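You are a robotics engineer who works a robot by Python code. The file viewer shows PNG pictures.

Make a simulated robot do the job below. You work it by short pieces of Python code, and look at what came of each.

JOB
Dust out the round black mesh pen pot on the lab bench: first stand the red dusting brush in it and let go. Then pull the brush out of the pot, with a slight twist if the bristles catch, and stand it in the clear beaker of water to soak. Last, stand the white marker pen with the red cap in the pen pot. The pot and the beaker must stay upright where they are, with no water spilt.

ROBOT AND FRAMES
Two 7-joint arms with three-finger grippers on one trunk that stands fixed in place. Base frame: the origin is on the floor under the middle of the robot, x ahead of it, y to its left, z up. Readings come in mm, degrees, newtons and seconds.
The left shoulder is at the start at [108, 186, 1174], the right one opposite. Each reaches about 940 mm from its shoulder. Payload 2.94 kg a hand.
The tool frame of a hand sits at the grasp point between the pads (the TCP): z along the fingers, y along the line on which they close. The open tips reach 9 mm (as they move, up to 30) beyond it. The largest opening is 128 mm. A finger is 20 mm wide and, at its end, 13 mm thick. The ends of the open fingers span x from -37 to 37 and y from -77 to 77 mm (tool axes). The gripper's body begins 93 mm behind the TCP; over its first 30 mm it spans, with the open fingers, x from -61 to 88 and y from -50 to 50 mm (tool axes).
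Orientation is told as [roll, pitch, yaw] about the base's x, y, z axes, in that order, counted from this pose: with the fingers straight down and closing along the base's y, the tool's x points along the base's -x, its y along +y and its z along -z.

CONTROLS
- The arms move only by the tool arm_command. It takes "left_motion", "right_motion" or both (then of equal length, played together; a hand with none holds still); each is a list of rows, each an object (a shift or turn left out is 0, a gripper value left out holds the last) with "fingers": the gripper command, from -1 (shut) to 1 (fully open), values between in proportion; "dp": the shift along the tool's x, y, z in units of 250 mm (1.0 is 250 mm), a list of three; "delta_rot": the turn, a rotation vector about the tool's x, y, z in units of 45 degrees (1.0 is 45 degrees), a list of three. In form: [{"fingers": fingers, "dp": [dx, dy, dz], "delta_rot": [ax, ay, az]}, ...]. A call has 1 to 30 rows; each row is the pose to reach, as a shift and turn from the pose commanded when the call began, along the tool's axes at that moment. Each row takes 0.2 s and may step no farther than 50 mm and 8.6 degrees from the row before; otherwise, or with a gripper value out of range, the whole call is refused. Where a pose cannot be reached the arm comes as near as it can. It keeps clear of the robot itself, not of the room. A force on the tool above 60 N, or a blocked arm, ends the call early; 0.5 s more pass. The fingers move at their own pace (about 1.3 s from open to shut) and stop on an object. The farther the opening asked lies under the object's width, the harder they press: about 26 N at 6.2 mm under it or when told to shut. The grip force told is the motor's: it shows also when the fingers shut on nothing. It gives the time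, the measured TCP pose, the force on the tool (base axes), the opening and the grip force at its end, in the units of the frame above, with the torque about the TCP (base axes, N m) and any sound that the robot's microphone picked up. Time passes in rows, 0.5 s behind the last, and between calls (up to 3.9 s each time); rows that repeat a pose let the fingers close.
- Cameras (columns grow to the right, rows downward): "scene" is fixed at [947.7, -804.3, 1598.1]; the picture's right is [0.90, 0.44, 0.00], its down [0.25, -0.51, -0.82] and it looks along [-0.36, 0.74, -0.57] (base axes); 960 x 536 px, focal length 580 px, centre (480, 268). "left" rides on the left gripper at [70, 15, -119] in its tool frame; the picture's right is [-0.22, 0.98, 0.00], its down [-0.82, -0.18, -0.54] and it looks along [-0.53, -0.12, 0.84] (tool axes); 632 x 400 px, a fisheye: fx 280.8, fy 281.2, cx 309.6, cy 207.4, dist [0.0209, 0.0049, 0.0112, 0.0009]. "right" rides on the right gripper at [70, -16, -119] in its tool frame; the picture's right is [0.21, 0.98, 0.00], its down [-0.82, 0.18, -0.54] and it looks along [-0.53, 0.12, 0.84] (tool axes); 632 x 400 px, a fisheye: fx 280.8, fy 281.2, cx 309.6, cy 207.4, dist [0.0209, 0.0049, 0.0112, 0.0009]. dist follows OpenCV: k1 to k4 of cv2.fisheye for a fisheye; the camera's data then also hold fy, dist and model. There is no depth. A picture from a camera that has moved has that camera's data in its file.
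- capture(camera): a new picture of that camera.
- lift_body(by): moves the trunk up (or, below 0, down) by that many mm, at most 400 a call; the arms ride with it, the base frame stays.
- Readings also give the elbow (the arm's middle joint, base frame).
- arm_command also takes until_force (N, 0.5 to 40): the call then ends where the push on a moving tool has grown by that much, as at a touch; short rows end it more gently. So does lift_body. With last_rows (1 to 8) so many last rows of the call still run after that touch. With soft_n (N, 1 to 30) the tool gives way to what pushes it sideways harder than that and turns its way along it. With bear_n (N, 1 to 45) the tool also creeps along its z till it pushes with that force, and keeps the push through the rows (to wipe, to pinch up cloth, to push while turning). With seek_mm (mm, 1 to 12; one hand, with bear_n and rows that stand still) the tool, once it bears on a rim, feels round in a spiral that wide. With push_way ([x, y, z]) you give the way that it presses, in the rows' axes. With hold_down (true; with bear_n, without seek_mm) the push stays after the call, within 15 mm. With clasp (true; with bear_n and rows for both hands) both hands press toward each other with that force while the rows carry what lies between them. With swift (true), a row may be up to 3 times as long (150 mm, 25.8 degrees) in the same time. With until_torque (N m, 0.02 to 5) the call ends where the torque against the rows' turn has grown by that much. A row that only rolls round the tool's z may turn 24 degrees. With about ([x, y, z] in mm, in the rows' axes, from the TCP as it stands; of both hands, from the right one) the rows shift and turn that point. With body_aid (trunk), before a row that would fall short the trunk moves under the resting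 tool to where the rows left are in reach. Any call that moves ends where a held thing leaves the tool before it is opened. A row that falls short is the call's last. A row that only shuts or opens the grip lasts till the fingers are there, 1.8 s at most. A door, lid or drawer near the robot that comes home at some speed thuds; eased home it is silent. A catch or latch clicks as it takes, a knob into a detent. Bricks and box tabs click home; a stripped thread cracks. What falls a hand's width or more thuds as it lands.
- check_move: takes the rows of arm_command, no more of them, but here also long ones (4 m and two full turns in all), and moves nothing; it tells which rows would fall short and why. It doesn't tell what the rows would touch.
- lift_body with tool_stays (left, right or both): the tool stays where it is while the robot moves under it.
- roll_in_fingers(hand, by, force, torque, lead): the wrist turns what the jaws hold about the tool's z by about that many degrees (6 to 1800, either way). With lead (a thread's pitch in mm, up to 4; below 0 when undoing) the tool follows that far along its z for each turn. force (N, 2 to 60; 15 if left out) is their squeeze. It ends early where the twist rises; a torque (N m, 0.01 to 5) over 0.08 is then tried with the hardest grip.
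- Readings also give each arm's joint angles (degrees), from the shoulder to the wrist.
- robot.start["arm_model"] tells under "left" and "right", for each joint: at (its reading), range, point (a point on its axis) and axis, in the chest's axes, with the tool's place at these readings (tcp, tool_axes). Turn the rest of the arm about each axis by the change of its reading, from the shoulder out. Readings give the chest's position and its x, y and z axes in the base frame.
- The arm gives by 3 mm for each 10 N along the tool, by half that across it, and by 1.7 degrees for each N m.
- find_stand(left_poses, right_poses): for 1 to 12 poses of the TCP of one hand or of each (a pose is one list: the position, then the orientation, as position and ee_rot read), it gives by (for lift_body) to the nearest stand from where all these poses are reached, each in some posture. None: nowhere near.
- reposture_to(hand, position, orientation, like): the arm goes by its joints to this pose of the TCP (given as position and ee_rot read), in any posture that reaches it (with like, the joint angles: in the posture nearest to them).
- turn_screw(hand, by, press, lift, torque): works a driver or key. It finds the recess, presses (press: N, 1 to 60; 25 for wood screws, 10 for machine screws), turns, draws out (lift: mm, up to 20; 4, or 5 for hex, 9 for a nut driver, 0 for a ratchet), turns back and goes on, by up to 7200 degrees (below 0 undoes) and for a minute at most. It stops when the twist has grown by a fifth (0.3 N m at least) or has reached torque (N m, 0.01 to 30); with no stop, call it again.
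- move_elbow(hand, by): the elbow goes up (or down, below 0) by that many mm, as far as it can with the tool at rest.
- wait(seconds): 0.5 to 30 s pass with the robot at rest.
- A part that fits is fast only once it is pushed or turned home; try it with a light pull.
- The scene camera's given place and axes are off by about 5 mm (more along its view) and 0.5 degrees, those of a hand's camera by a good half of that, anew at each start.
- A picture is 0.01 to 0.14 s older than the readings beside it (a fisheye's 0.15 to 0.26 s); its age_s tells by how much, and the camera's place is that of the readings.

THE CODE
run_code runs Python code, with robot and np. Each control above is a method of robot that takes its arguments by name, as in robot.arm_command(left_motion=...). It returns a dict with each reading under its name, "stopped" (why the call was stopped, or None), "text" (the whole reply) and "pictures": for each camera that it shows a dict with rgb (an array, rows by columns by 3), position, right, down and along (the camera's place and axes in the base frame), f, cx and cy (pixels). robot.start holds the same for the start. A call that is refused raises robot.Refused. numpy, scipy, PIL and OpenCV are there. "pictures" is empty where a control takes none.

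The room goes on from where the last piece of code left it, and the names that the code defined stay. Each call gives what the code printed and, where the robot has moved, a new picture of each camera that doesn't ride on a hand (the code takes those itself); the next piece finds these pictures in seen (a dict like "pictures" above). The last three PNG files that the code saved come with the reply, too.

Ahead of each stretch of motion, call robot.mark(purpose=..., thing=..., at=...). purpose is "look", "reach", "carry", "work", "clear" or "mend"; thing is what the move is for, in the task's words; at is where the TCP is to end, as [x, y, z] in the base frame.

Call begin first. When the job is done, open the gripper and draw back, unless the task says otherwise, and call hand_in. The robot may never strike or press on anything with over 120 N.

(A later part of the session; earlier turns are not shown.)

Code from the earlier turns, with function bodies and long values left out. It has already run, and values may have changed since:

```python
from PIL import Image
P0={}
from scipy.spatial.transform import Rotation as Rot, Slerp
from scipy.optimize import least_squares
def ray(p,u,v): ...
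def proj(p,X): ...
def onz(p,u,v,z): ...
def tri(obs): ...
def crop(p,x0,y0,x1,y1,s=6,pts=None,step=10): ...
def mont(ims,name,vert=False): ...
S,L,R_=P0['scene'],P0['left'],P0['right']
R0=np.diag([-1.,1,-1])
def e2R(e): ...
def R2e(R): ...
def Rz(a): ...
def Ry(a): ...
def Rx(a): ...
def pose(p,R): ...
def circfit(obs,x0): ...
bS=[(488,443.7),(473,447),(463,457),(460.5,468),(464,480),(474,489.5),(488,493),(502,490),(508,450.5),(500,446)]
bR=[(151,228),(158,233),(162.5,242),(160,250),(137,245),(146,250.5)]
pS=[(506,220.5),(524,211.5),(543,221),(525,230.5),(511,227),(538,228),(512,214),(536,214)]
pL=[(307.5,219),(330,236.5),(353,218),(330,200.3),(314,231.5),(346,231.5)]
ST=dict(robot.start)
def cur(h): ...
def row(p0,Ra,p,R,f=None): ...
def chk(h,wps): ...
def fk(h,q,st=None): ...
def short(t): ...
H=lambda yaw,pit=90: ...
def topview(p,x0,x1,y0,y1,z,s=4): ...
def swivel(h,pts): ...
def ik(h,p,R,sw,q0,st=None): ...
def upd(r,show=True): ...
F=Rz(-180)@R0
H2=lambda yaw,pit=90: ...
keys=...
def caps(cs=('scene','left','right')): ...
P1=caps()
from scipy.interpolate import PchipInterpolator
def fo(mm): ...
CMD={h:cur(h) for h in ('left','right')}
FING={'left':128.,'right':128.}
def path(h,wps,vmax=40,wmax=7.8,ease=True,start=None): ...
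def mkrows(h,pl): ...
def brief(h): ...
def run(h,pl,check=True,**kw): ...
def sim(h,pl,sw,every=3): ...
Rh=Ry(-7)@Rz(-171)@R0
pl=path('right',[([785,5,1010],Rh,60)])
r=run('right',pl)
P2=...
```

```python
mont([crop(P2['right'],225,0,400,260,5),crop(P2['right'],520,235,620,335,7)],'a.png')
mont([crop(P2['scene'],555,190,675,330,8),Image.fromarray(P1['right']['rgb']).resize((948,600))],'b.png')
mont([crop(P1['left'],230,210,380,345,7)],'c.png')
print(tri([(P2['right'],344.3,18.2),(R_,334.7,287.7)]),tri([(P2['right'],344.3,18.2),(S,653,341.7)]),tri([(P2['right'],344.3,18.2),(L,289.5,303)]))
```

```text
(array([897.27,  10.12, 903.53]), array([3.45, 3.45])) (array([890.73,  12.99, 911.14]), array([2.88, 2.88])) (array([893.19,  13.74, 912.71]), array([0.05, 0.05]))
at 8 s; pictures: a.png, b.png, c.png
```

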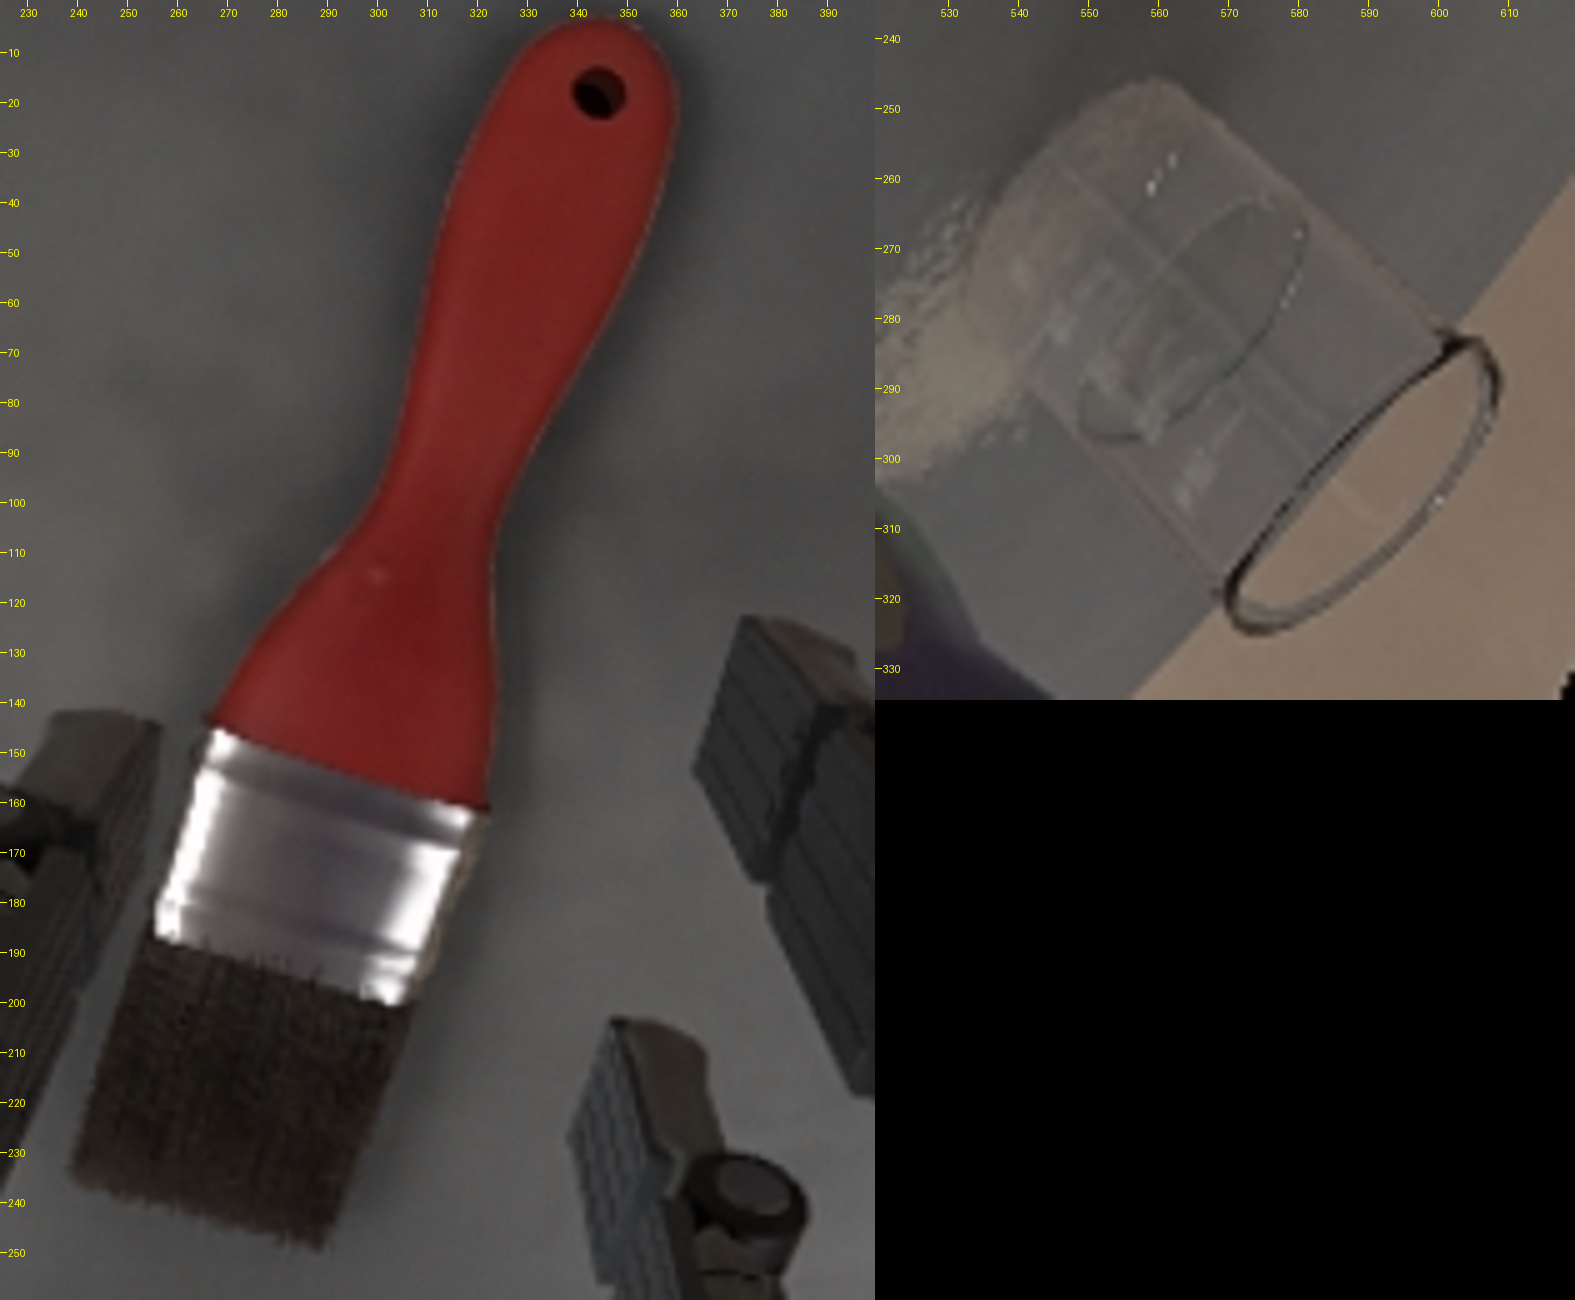

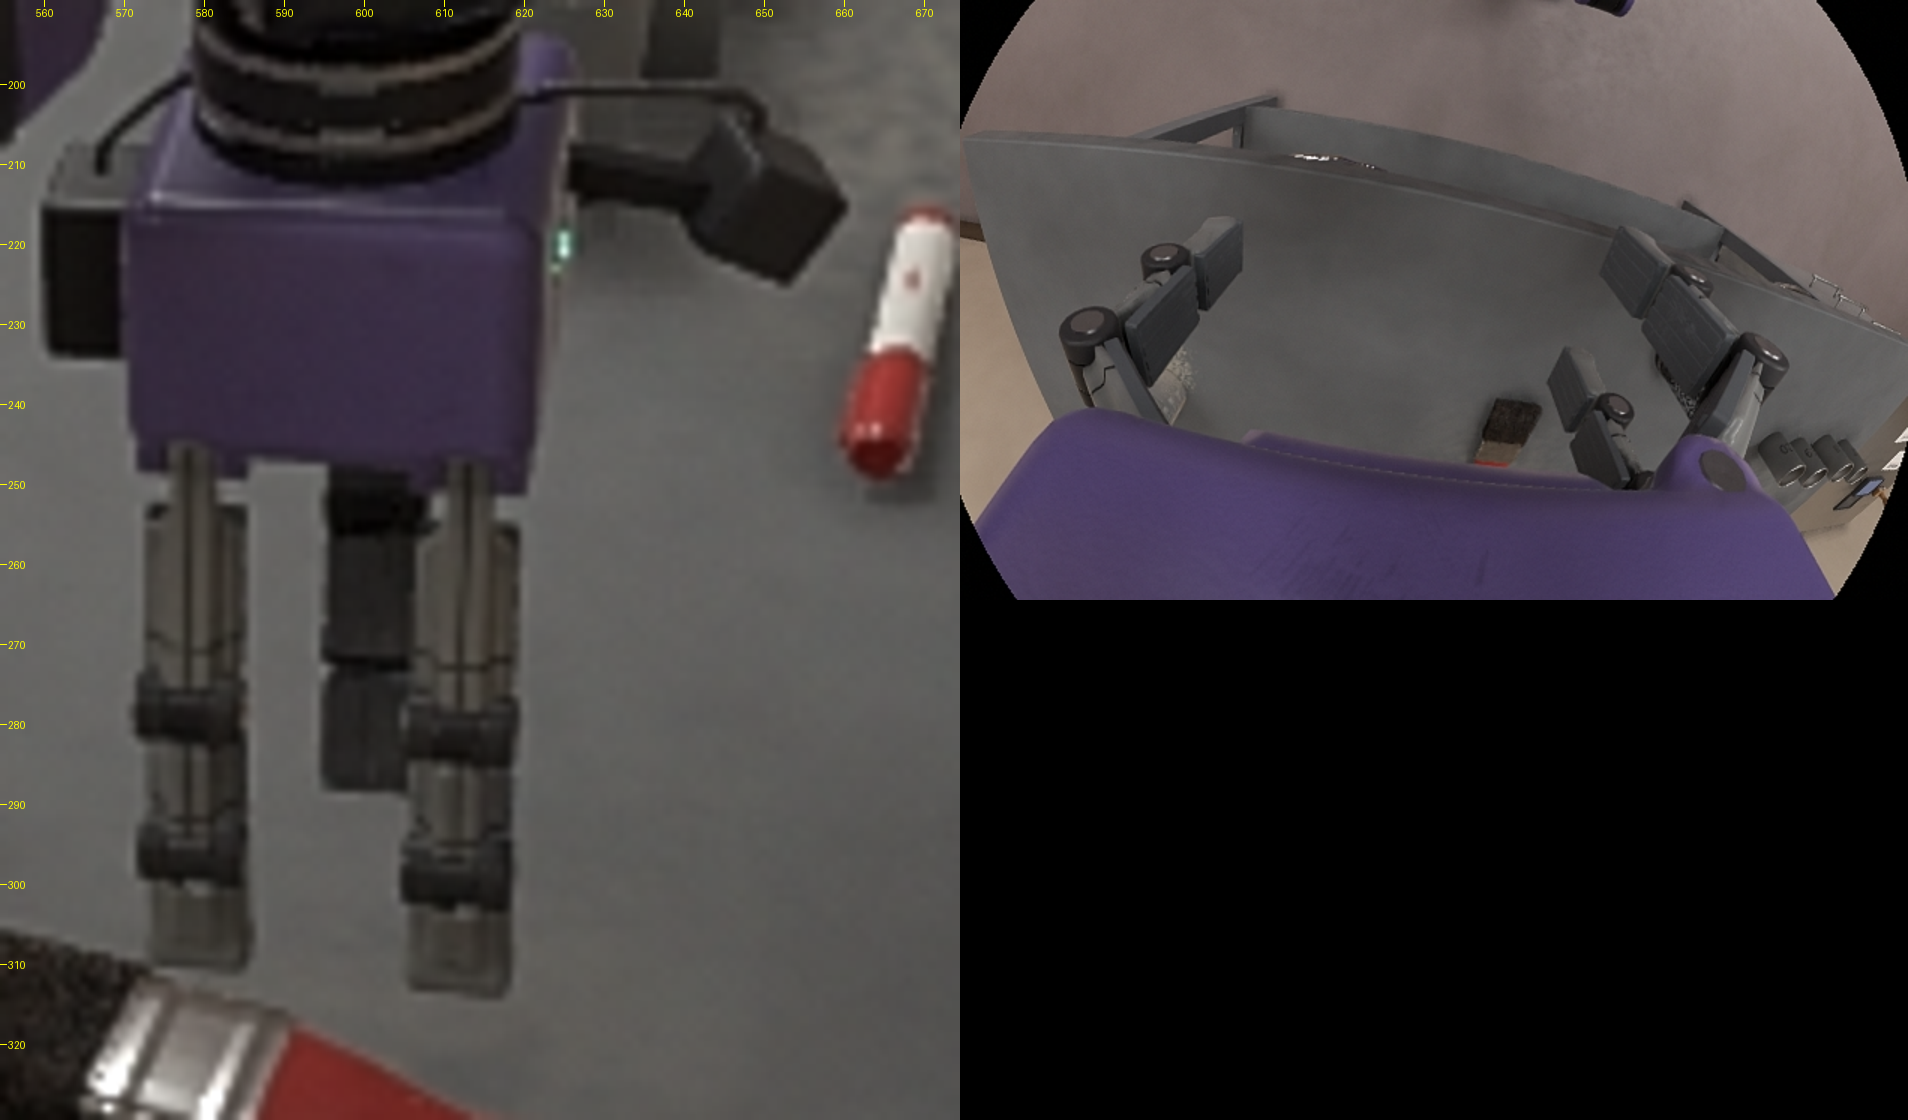

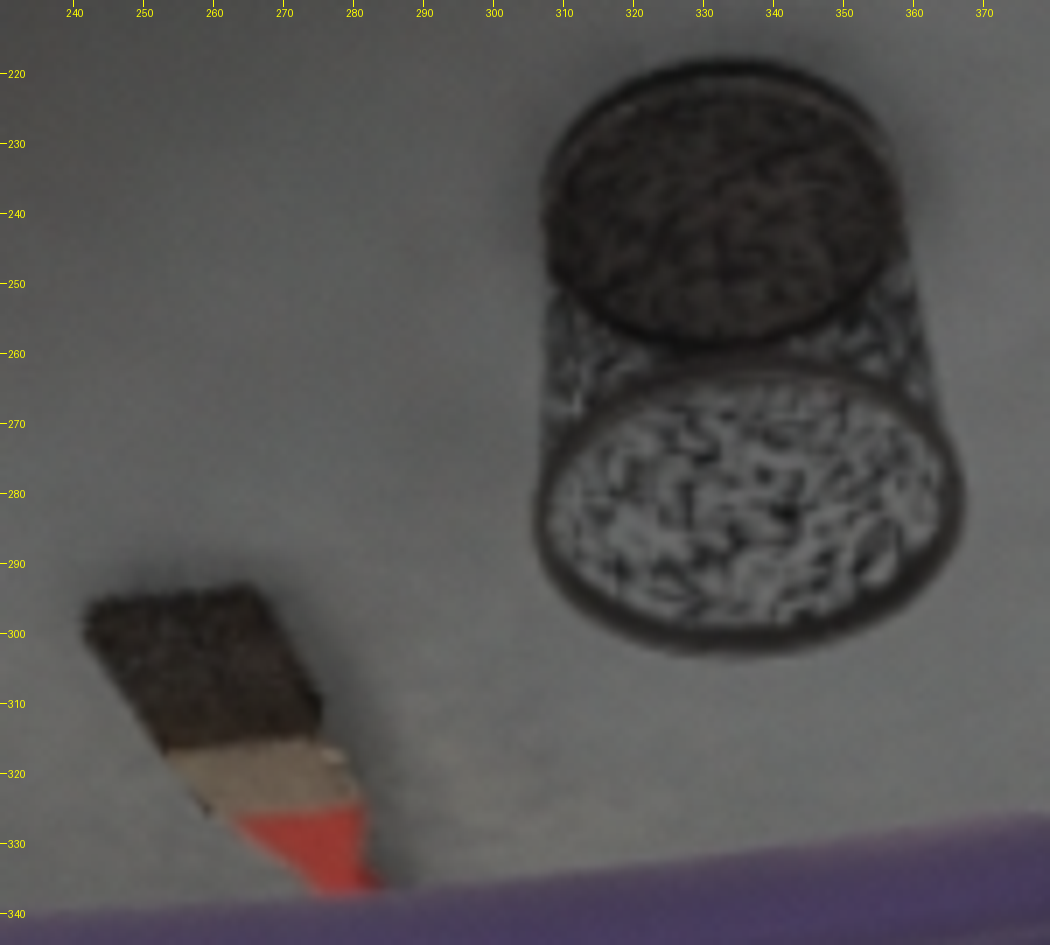

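```python
CAL={c:np.zeros(6) for c in ('scene','left','right')}
def cal(p,c,x=None):
    x=CAL[c] if x is None else x
    A=np.array([p['right'],p['down'],p['along']]).T
    B=A@Rot.from_rotvec(np.radians(x[3:])).as_matrix()
    q=dict(p);q['position']=p['position']+A@x[:3];q['right'],q['down'],q['along']=B.T
    return q
T0={h:(np.array(robot.start[h+'_position']),e2R(robot.start[h+'_ee_rot'])) for h in ('left','right')}
T2=cur('right')
PTS={'hole':[(P0,'scene',653,341.7),(P0,'left',289.5,303),(P0,'right',334.7,287.7),(P2,'right',344.3,18.2)],
 'f1':[(P0,'scene',588.3,324.5),(P0,'left',277,275.5),(P0,'right',346.5,253.2),(P2,'right',294,153.7),(P1,'left',271,325.8)],
 'f2':[(P0,'scene',568,319),(P0,'left',271.5,265.3),(P0,'right',352,240.7),(P2,'right',281,193.5),(P1,'left',263.5,316.3)],
 'cap':[(P0,'scene',664,246.5),(P0,'left',411,271)]}
TOOL=[(P2,'right',T2,[10,-30,None],256.5,144),(P2,'right',T2,[37,30,None],373,123),(P2,'right',T2,[17,30,None],363,153),(P2,'right',T2,[-17,30,None],347,203),(P2,'right',T2,[-37,30,None],338,227),
 (P2,'scene',T2,[-10,-30,None],594.8,288),(P2,'scene',T2,[-27,41,None],579.3,310.7),(P2,'scene',T2,[27,41,None],612,313.7),
 (P0,'scene',T0['right'],[27,64,9],387.5,143.3),(P0,'scene',T0['right'],[-27,64,9],417,149.2),(P0,'scene',T0['right'],[0,-76,8],348.5,180.8),
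 (P0,'scene',T0['left'],[27,64,9],438,62.3),(P0,'scene',T0['left'],[-27,64,9],461.5,65)]
CIR={'beaker':[(P0,'scene',bS),(P0,'right',bR),(P2,'right',[(570.3,320),(574,324),(584,320),(594,312.5),(603,302),(607.5,291),(595,290),(586,298),(577,308)])],
 'pot':[(P0,'scene',pS),(P0,'left',pL),(P1,'left',[(307,283),(336,301),(365.5,280),(337,262),(315,295),(356,294),(316,268.5),(356,266.5)])]}
def circres(p,x,pts):
    t=np.linspace(0,2*np.pi,240,endpoint=False)
    q=proj(p,np.stack([x[0]+x[3]*np.cos(t),x[1]+x[3]*np.sin(t),x[2]+0*t],1));out=[]
    for u,v in pts:
        i=np.hypot(q[:,0]-u,q[:,1]-v).argmin();tn=q[(i+1)%240]-q[i-1];tn/=np.linalg.norm(tn)
        out.append(tn[0]*(v-q[i,1])-tn[1]*(u-q[i,0]))
    return np.array(out)
EST={'beaker':np.array([763,-403,994,34.5]),'pot':np.array([579,173,993,39.])}
def ba():
    cams=list(CAL);pn=list(PTS);cn=list(CIR)
    x0=np.r_[np.concatenate([CAL[c] for c in cams]),27.,np.concatenate([tri([(P[c],u,v) for P,c,u,v in PTS[n]])[0] for n in pn]),np.concatenate([EST[n] for n in cn])]
    def f(x,show=False):
        C={c:x[6*i:6*i+6] for i,c in enumerate(cams)};out=[]
        out+=list(C['scene']/[4,4,7,.4,.4,.4])
        for c in cams[1:]: out+=list(C[c]/[2.2,2.2,4,.25,.25,.25])
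        k=19
        for n in pn:
            e=np.concatenate([proj(cal(P[c],c,C[c]),x[k:k+3])[0]-[u,v] for P,c,u,v in PTS[n]]);out+=list(e/.7)
            if show: EST[n]=x[k:k+3].copy();print(n,x[k:k+3],'res',e.round(1))
            k+=3
        for n in cn:
            e=np.concatenate([circres(cal(P[c],c,C[c]),x[k:k+4],pts) for P,c,pts in CIR[n]]);out+=list(e/1.)
            if show: EST[n]=x[k:k+4].copy();print(n,x[k:k+4],'rms',np.sqrt(np.mean(e**2)))
            k+=4
        for P,c,T,q,u,v in TOOL:
            q=np.array([q[0],q[1],x[18] if q[2] is None else q[2]],float)
            e=proj(cal(P[c],c,C[c]),T[0]+T[1]@q)[0]-[u,v];out+=list(e/(1. if c=='scene' else 2.))
            if show: print('  tool',c,e.round(1),end='')
        if show: print('\ntip',x[18],C);CAL.update({c:C[c].copy() for c in C})
        return np.array(out)
    s=least_squares(lambda d:f(x0+d-1),np.ones_like(x0),diff_step=1e-3);f(x0+s.x-1,True)
ba()
mont([topview(cal(P2['right'],'right'),660,940,-40,50,z) for z in (902,)]+[topview(cal(S,'scene'),660,940,-40,50,902)],'a.png',True)
```

```text
hole [893.24  10.9  911.94] res [-0.4  0.2  0.7  0.5 -0.1 -0.   0.1  0. ]
f1 [777.91   7.13 911.49] res [ 0.3  0.  -0.4  0.1  0.9  0.   0.1 -0.1 -0.7 -0.2]
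f2 [740.56   5.29 912.21] res [ 0.8  0.  -0.1  0.1 -0.1 -0.3  0.   0.3  0.2 -0.2]
cap [848.12 343.37 906.22] res [ 0.1 -0.1 -0.1 -0.1]
beaker [ 767.22 -402.42  992.04   35.07] rms 0.3792832182185044
pot [580.19 172.7  991.96  39.08] rms 0.38972360916336846
  tool right [0.6 0.1]  tool right [-0.2 -1.4]  tool right [-0.6  1. ]  tool right [-0.8  0.1]  tool right [-0.4  1. ]  tool scene [-0.1  0.1]  tool scene [-0.1  0. ]  tool scene [-0.5  0.1]  tool scene [ 0.  -0.7]  tool scene [-0.3 -0.5]  tool scene [-0.2 -0.1]  tool scene [-0.3  0.1]  tool scene [-0.4  0.7]
tip 29.283664826753714 {'scene': array([-0.28, -1.76, -6.45, -0.14,  0.2 , -0.13]), 'left': array([-1.86, -0.82, -1.72,  0.1 , -0.17,  0.06]), 'right': array([ 1.6 ,  2.07, -0.89, -0.06,  0.33, -0.11])}
at 8 s; pictures: a.png
```

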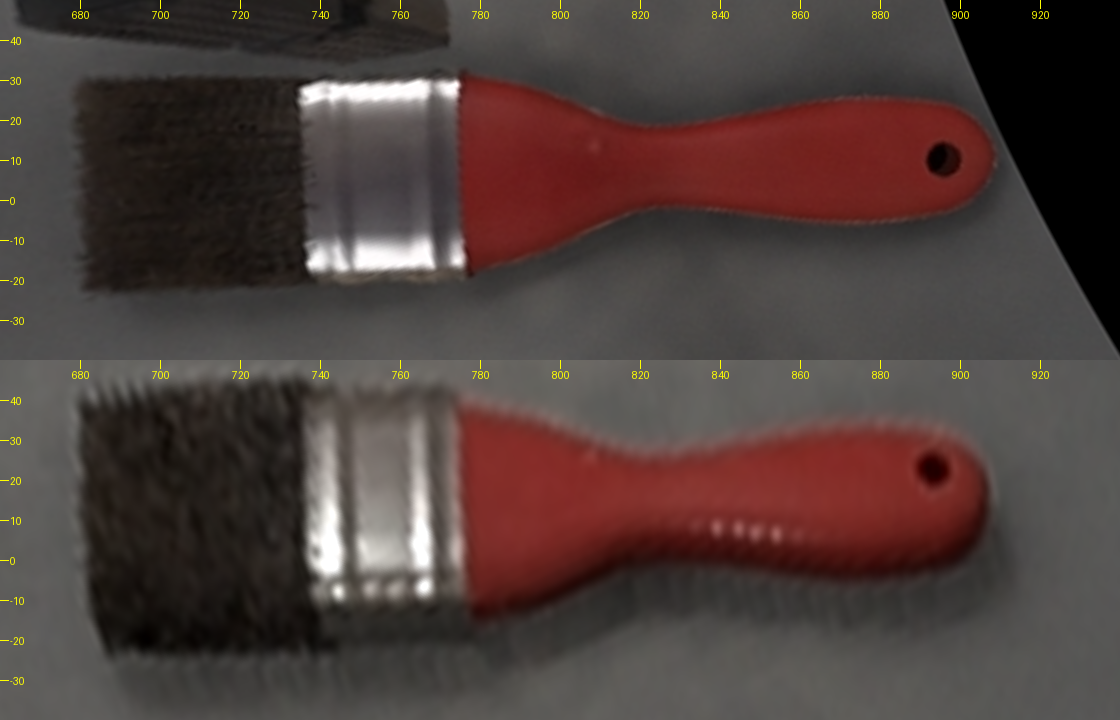

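```python
for a,b in [(2,1.5),(2.5,1.5),(3,1.5),(3.5,1.5),(4,1.5),(3,3)]:
    Rg=Rx(b)@Ry(-a)@Rz(-171)@R0
    pg=np.array([819,6.8,900.8])-30*Rg[:,2]
    q,e=ik('right',pg,Rg,85,np.array(ST['right_joint angles']))
    print(a,b,pg,q.round(0),round(e,1),chk('right',[(pg+[-2,0,15],Rg),(pg,Rg)]))
```

```text
2 1.5 [817.95   6.02 930.77] [143.  20. -87.  10. -77.  98.  12.] 5.1 right hand would fall short: row 1, 2 (row 1: the arm is stretched; short by 22.0 mm and 2.0 degrees; no clear posture reaches the last pose from here; it does with the tool turned by [2.0, -15.0, 0.0] degrees about the base axes; with body_aid the robot looks for a place from which the rows are in reach)
2.5 1.5 [817.69   6.02 930.76] [143.  20. -87.  10. -77.  98.  12.] 3.4 right hand would fall short: row 1, 2 (row 1: the arm would meet the robot's body; short by 23.0 mm and 1.0 degrees; no clear posture reaches the last pose from here; it does with the tool turned by [2.0, -15.0, 0.0] degrees about the base axes; with body_aid the robot looks for a place from which the rows are in reach)
3 1.5 [817.43   6.02 930.75] [143.  20. -87.  10. -77.  98.  12.] 1.7 right hand would fall short: row 1, 2 (row 1: the arm is stretched; short by 12.0 mm and 1.0 degrees; the last pose is in reach with the trunk moved by -50.0 mm; with body_aid the robot looks for a place from which the rows are in reach)
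3.5 1.5 [817.17   6.02 930.73] [142.  20. -71.  11. -93.  99.  13.] 0.0 right hand would fall short: row 1, 2 (row 1: the arm would meet the robot's body; short by 10.0 mm and 0.0 degrees; the last pose is in reach with the trunk moved by -50.0 mm; with body_aid the robot looks for a place from which the rows are in reach)
4 1.5 [816.91   6.02 930.72] [140.  24. -71.  19. -93.  99.  17.] 0.0 right hand would fall short: row 2 (row 2: the arm would meet the robot's body; short by 16.0 mm and 0.0 degrees; the last pose is in reach with the trunk moved by -50.0 mm; with body_aid the robot looks for a place from which the rows are in reach)
3 3 [817.43   5.23 930.72] [143.  21. -87.  10. -76.  97.  12.] 0.2 right hand would fall short: row 1, 2 (row 1: the arm would meet the robot's body; short by 12.0 mm and 1.0 degrees; the last pose is in reach with the trunk moved by -50.0 mm; with body_aid the robot looks for a place from which the rows are in reach)
at 8 s; pictures: scene
```

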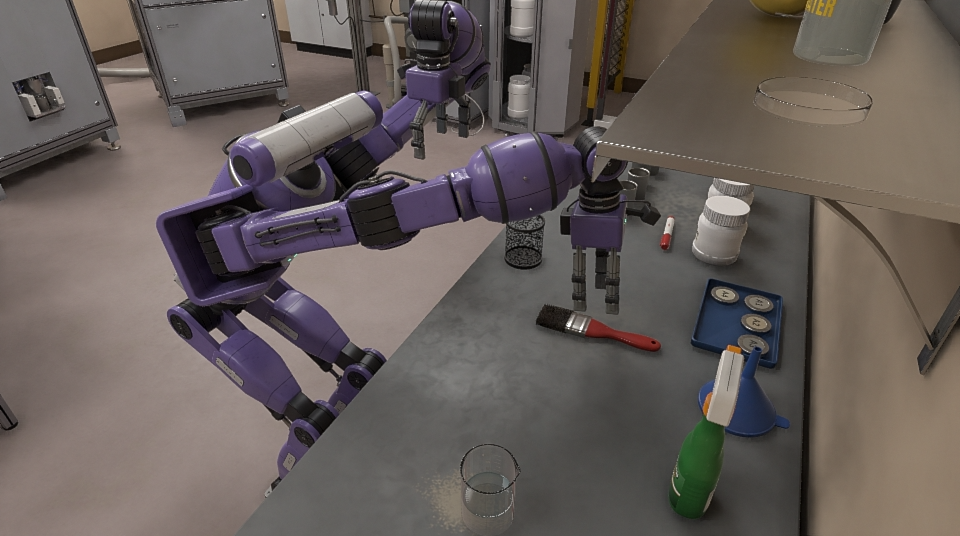

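```python
def chkp(h,pl): return robot.check_move(**{h+'_motion':mkrows(h,pl)})['text']
for x,a,b in [(813,3,2),(815,3,3),(815,3.5,2),(815,4,2),(817,4,3),(819,4.5,2),(819,5,2)]:
    Rg=Rx(b)@Ry(-a)@Rz(-170)@R0
    pg=np.array([x,6.6,901])-30*Rg[:,2]
    q,e=ik('right',pg,Rg,85,np.array(ST['right_joint angles']))
    print(x,a,b,pg,q.round(0),round(e,1),short(chkp('right',path('right',[(pg+[-6,0,15],Rg),(pg,Rg)],vmax=20))))
```

```text
813 3 2 [811.43   5.55 930.94] [140.  26. -71.  23. -92. 100.  18.] 0.0 every row is in reach
815 3 3 [813.43   5.03 930.92] [140.  26. -71.  22. -91.  99.  17.] 0.0 every row is in reach
815 3.5 2 [813.17   5.55 930.93] [140.  26. -71.  23. -92.  99.  18.] 0.0 every row is in reach
815 4 2 [812.91   5.56 930.91] [139.  27. -71.  26. -92.  99.  20.] 0.0 every row is in reach
817 4 3 [814.91   5.03 930.89] [139.  27. -71.  25. -91.  98.  19.] 0.0 every row is in reach
819 4.5 2 [816.65   5.56 930.89] [140.  26. -71.  24. -93.  98.  19.] 0.0 every row is in reach
819 5 2 [816.39   5.56 930.87] [139.  28. -71.  27. -93.  98.  20.] 0.0 every row is in reach
at 8 s; pictures: scene
```

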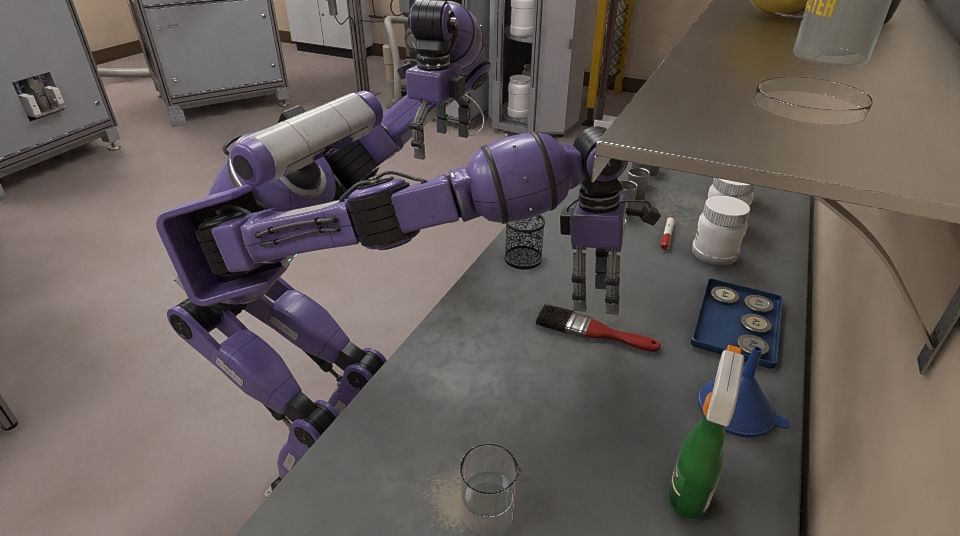

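```python
Rg=Rx(2)@Ry(-3.5)@Rz(-170.3)@R0
pg=np.array([815,7.6,901])-30*Rg[:,2]
robot.mark(purpose='reach',thing='red dusting brush',at=[float(v) for v in pg])
r=run('right',path('right',[(pg+[-4,0,15],Rg,52)],vmax=25))
P3=caps(('scene','right'));T3=cur('right')
def tips(T,op,t=29.6):
    return [T[0]+T[1]@np.array(q) for q in [(10,-op/2,t),(-10,-op/2,t),(37,op/2,t),(17,op/2,t),(-17,op/2,t),(-37,op/2,t)]]
print(np.array(tips(T3,52)))
mont([crop(cal(P3['right'],'right'),170,0,470,330,3,pts=tips(T3,52)+[EST['f1'],EST['f2']],step=20),crop(cal(P3['scene'],'scene'),540,250,680,370,7,pts=tips(T3,52))],'a.png')
```

```text
right t 8.5 stop stopped in row 2 (right hand): the arm was blocked (arm near the robot's body); the commanded pose is now the measured one pos [784.7, 4.0, 1006.7] rot [0.9, 6.7, -170.7] F [0.0, 0.0, 0.7] T [0.03, -0.02, 0.03] open 56.9 grip 0.1 
   q [150.3, 34.6, -91.1, 38.9, -73.0, 96.8, 27.2] elbow [478.0, -171.5, 1159.9] chest [92.7, -0.9, 1012.1]
   err [-24.47  -2.55  60.77] [-1.77 -3.25 -0.5 ]
["right joints allow a turn about the tool's z of: [150.0, -50.0]", 'stops so far: 1', "stopped in row 2 (right hand): the arm was blocked (arm near the robot's body); the commanded pose is now the measured one"]
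[[793.83  31.37 978.07]
 [774.23  28.16 975.73]
 [828.6  -15.63 982.03]
 [809.   -18.84 979.69]
 [775.67 -24.29 975.73]
 [756.07 -27.5  973.39]]
at 8 s; pictures: scene, a.png
```

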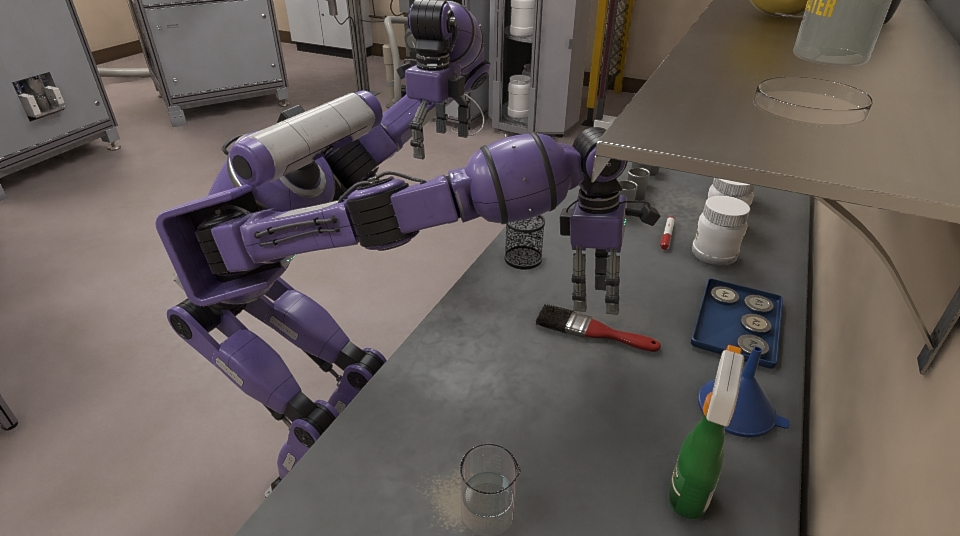

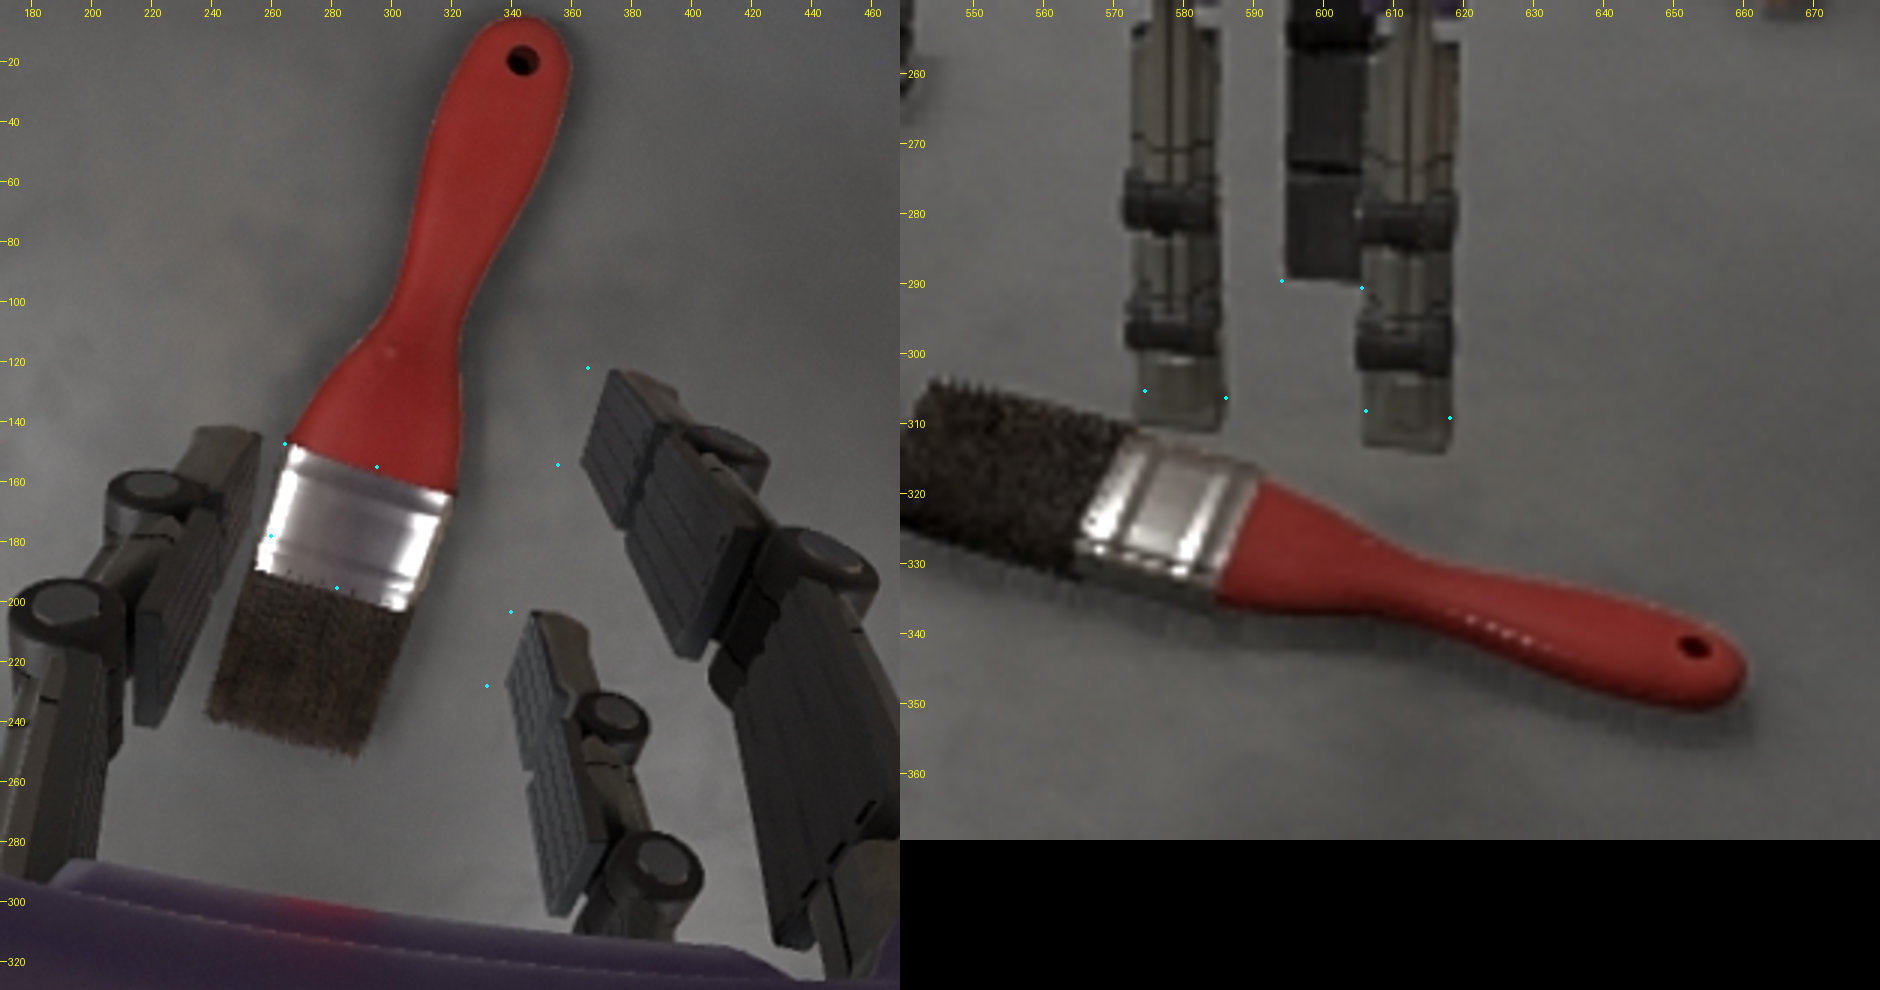

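```python
FING['right']=57.
Sc=cal(P3['scene'],'scene')
def ony(p,u,v,y):
    o,d=ray(p,u,v); return o+d*(y-o[1])/d[1]
for y in [100,130,150,170]: print(y,ony(Sc,244,166,-y),ony(Sc,370,108,y))
mont([crop(Sc,140,60,440,320,4,pts=fk('right',ST['right_joint angles'])[2],step=20)],'a.png')
```

```text
100 [ 117.09 -100.   1134.32] [ 271.42  100.   1206.25]
130 [ 152.34 -130.   1154.18] [ 249.03  130.   1193.14]
150 [ 175.84 -150.   1167.42] [ 234.1  150.  1184.4]
170 [ 199.34 -170.   1180.67] [ 219.18  170.   1175.66]
at 8 s; pictures: a.png
```

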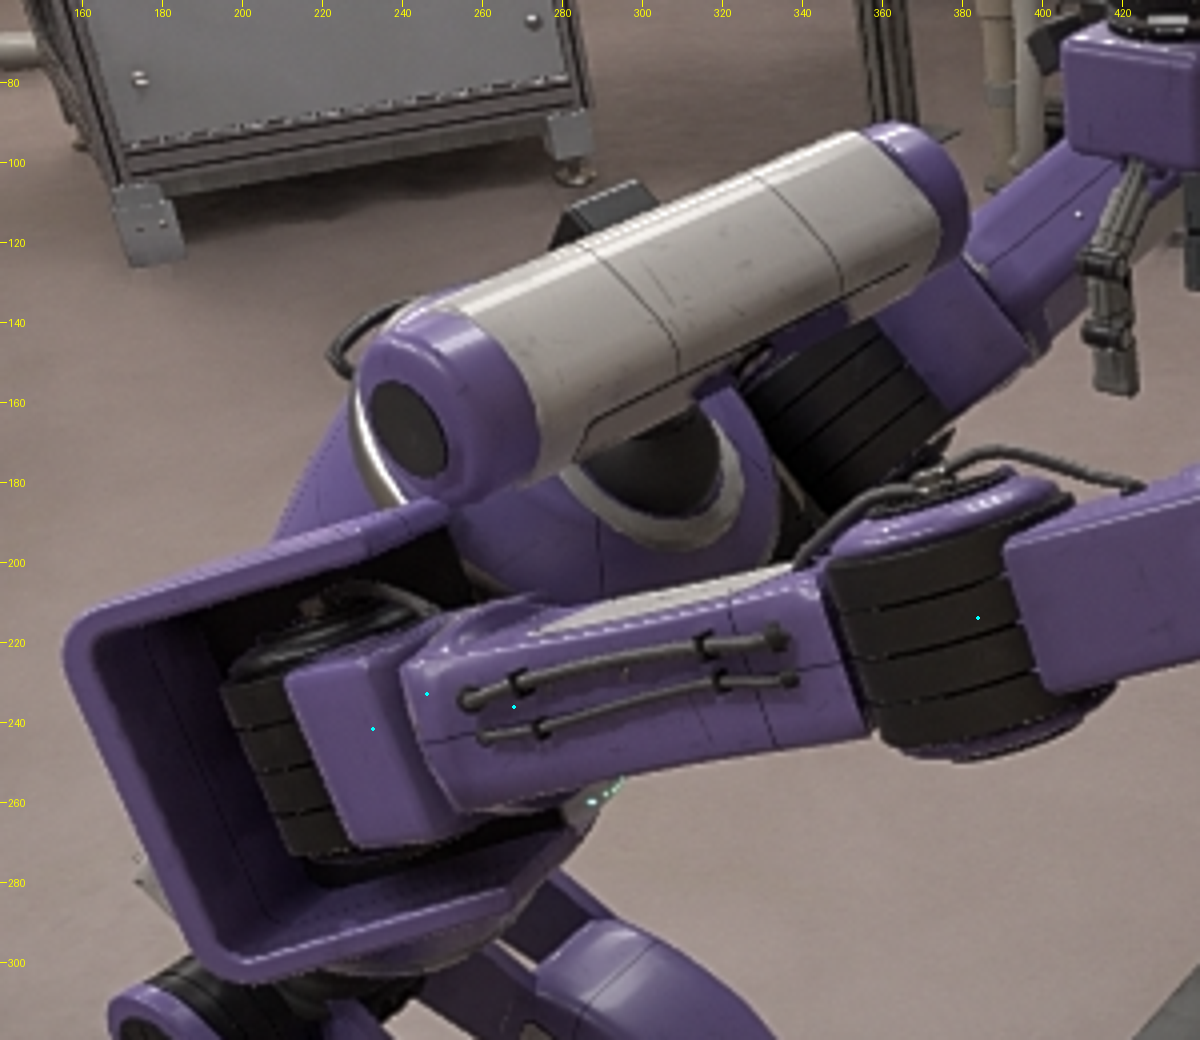

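```python
p,R=cur('right')
r=run('right',path('right',[([784,4,962],R,54),(pg+[-3,0,15],Rg,52)],vmax=20))
P3=caps(('scene','right'));T3=cur('right')
op=ST['right_opening']
print(np.array(tips(T3,op)))
mont([crop(cal(P3['right'],'right'),170,0,470,330,3,pts=tips(T3,op)+[EST['f1'],EST['f2']],step=20),crop(cal(P3['scene'],'scene'),540,250,680,370,7,pts=tips(T3,op))],'a.png')
```

```text
right t 9.3 stop stopped in row 2 (right hand): the arm was blocked (arm near the robot's body); the commanded pose is now the measured one pos [785.3, 2.4, 1003.5] rot [0.9, 6.6, -170.7] F [1.0, -0.4, 0.0] T [-0.01, -0.01, -0.03] open 56.9 grip 0.1 
   q [150.1, 34.8, -91.0, 39.4, -73.0, 96.6, 27.5] elbow [479.3, -173.4, 1157.9] chest [92.8, -0.8, 1012.1]
   err [-24.87  -4.15  57.57] [-1.78 -3.15 -0.5 ]
["right joints allow a turn about the tool's z of: [150.0, -40.0]", 'stops so far: 2', "stopped in row 2 (right hand): the arm was blocked (arm near the robot's body); the commanded pose is now the measured one"]
[[793.99  32.18 974.81]
 [774.38  28.97 972.51]
 [829.55 -19.65 978.8 ]
 [809.94 -22.86 976.5 ]
 [776.61 -28.32 972.59]
 [757.01 -31.53 970.29]]
at 9 s; pictures: scene, a.png
```

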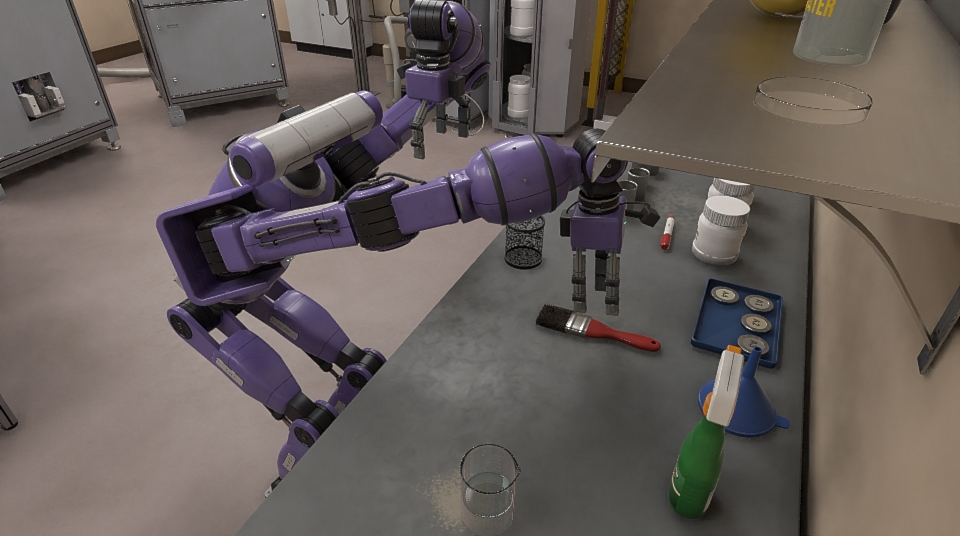

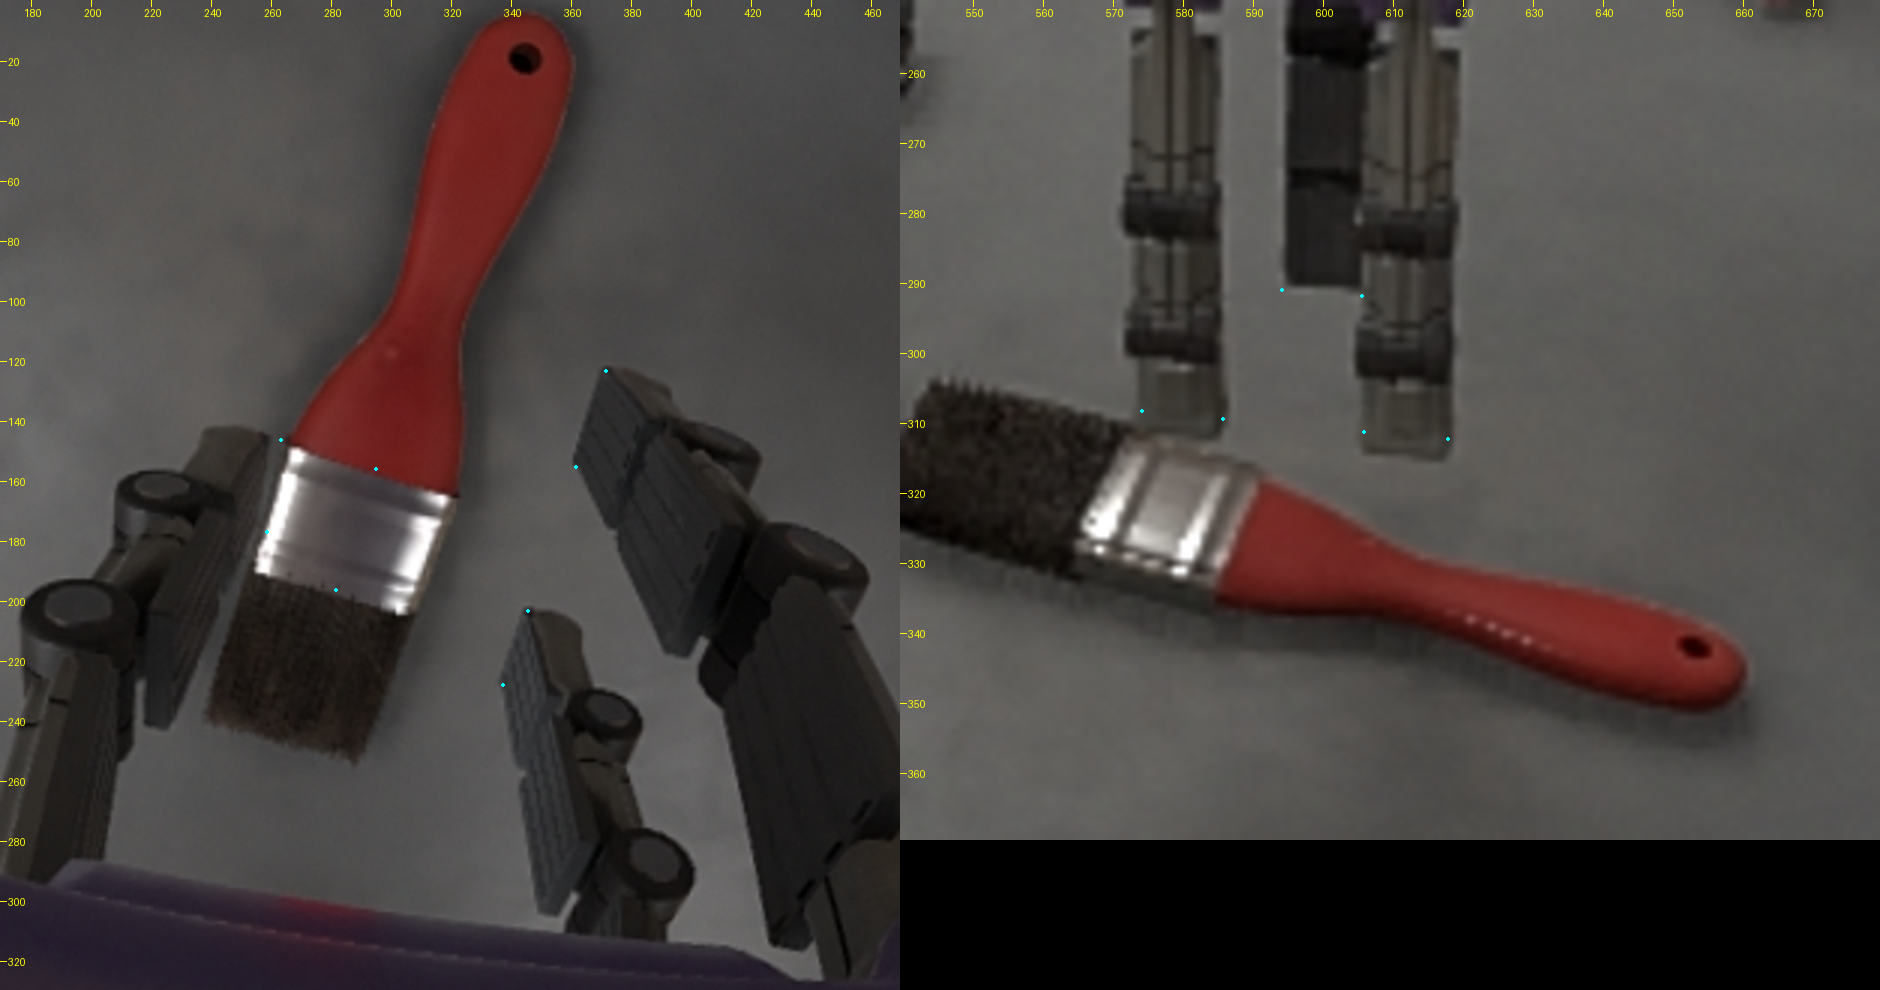

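```python
FING['right']=57.
p,R=cur('right')
for d in [(0,0,-1),(0,0,1),(1,0,0),(-1,0,0),(0,1,0),(0,-1,0)]:
    for m in [10,30,80]:
        pl=[(p+np.array(d)*m*(i+1)/10,R,None) for i in range(10)]
        print(d,m,chkp('right',pl)[:200])
```

```text
(0, 0, -1) 10 every row is in reach
(0, 0, -1) 30 every row is in reach
(0, 0, -1) 80 every row is in reach
(0, 0, 1) 10 every row is in reach
(0, 0, 1) 30 every row is in reach
(0, 0, 1) 80 right hand would fall short: row 9, 10 (row 9: the arm is stretched; short by 6.0 mm and 0.0 degrees; the last pose is in reach with the trunk moved by 50.0 mm; with body_aid the robot looks for a pla
(1, 0, 0) 10 every row is in reach
(1, 0, 0) 30 right hand would fall short: row 10 (row 10: the arm is stretched; short by 5.0 mm and 0.0 degrees; no clear posture reaches the last pose from here; it does with the tool turned by [2.0, -15.0, 0.0] 
(1, 0, 0) 80 right hand would fall short: row 3, 4, 5, 6, 7, 8, 9, 10 (row 3: the arm would meet the robot's body; short by 4.0 mm and 0.0 degrees; no clear posture reaches the last pose from here; it does with th
(-1, 0, 0) 10 every row is in reach
(-1, 0, 0) 30 every row is in reach
(-1, 0, 0) 80 every row is in reach
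(0, 1, 0) 10 every row is in reach
(0, 1, 0) 30 every row is in reach
(0, 1, 0) 80 right hand would fall short: row 10 (row 10: the arm is stretched; short by 8.0 mm and 0.0 degrees; the last pose is in reach with the trunk moved by 150.0 mm; with body_aid the robot looks for a plac
(0, -1, 0) 10 every row is in reach
(0, -1, 0) 30 every row is in reach
(0, -1, 0) 80 every row is in reach
at 9 s; pictures: scene
```

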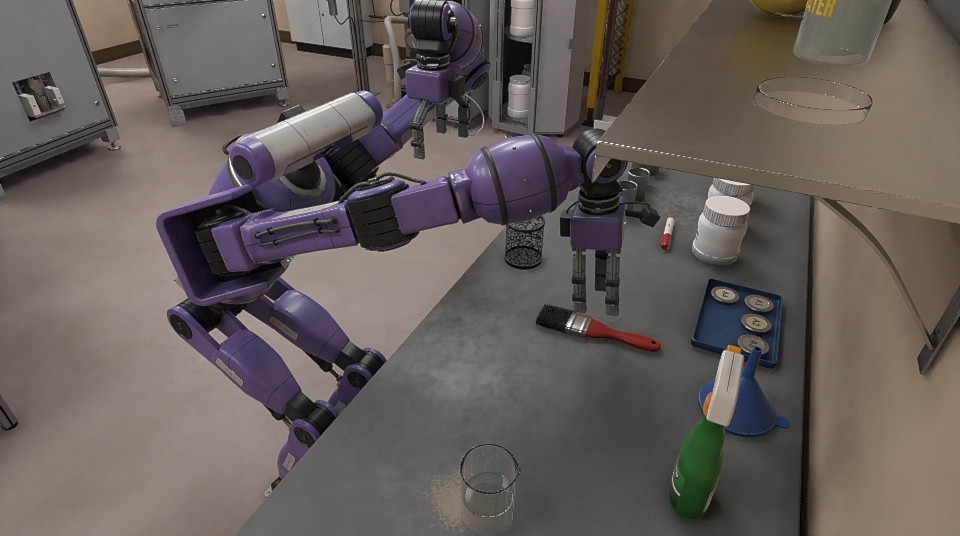

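```python
robot.mark(purpose='mend',thing='red dusting brush',at=ST['right_position'])
r=upd(robot.move_elbow(hand='right',by=-35),False);brief('right');print(r['text'][-400:])
```

```text
right t 9.8 stop None pos [785.7, 2.2, 1003.2] rot [0.9, 6.6, -170.7] F [0.2, -0.2, -0.6] T [-0.01, 0.0, 0.01] open 56.9 grip 0.0 
   q [150.1, 34.7, -91.0, 39.3, -73.1, 96.6, 27.4] elbow [479.3, -173.4, 1157.9] chest [93.0, -0.8, 1012.0]
0.01, 0.0, 0.01]
right_opening: 56.9
right_grip_force: 0.0
right_joint angles: [150.1, 34.7, -91.0, 39.3, -73.1, 96.6, 27.4]
right_elbow: [479.3, -173.4, 1157.9]
right hand out of reach, approached as far as the arm can: row 1
trunk travel left (down, up): [-212.0, 335.0]
chest position: [93.0, -0.8, 1012.0]
chest axes: [[0.777, 0.0, -0.6295], [0.0, 1.0, 0.0], [0.6295, 0.0, 0.777]]
stops so far: 2
at 10 s; pictures: scene
```

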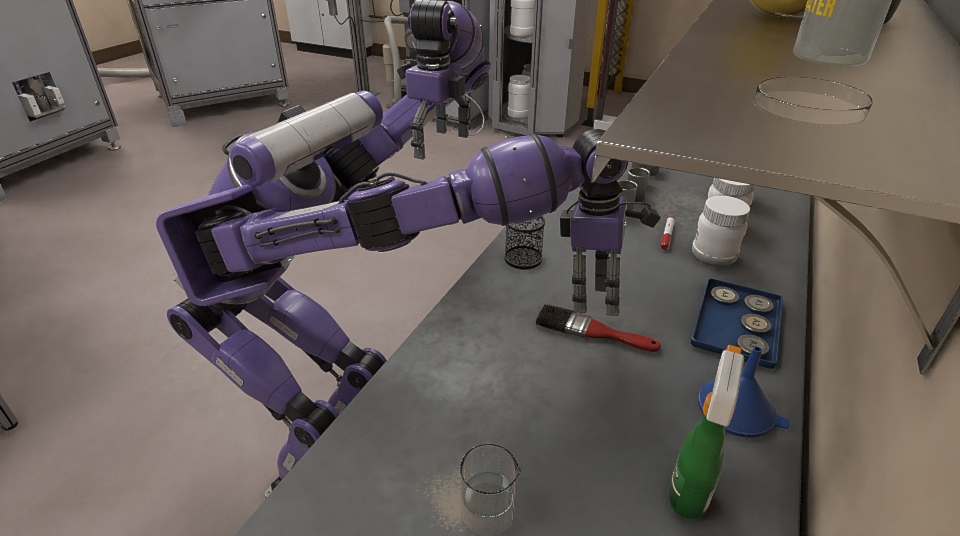

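```python
r=upd(robot.move_elbow(hand='right',by=25),False);brief('right');print(r['text'][-400:])
```

```text
right t 10.7 stop None pos [785.8, 2.6, 1003.4] rot [0.9, 6.6, -170.7] F [-0.6, 0.5, -0.6] T [0.0, -0.03, -0.01] open 56.9 grip 0.1 
   q [155.3, 33.7, -107.6, 39.0, -58.3, 91.6, 24.9] elbow [470.2, -162.9, 1181.0] chest [93.0, -0.7, 1011.7]
ht_ft_force: [-0.6, 0.5, -0.6]
right_ft_torque: [0.0, -0.03, -0.01]
right_opening: 56.9
right_grip_force: 0.1
right_joint angles: [155.3, 33.7, -107.6, 39.0, -58.3, 91.6, 24.9]
right_elbow: [470.2, -162.9, 1181.0]
trunk travel left (down, up): [-212.0, 335.0]
chest position: [93.0, -0.7, 1011.7]
chest axes: [[0.7769, -0.0001, -0.6297], [0.0, 1.0, -0.0001], [0.6297, 0.0001, 0.7769]]
stops so far: 2
at 11 s; pictures: scene
```

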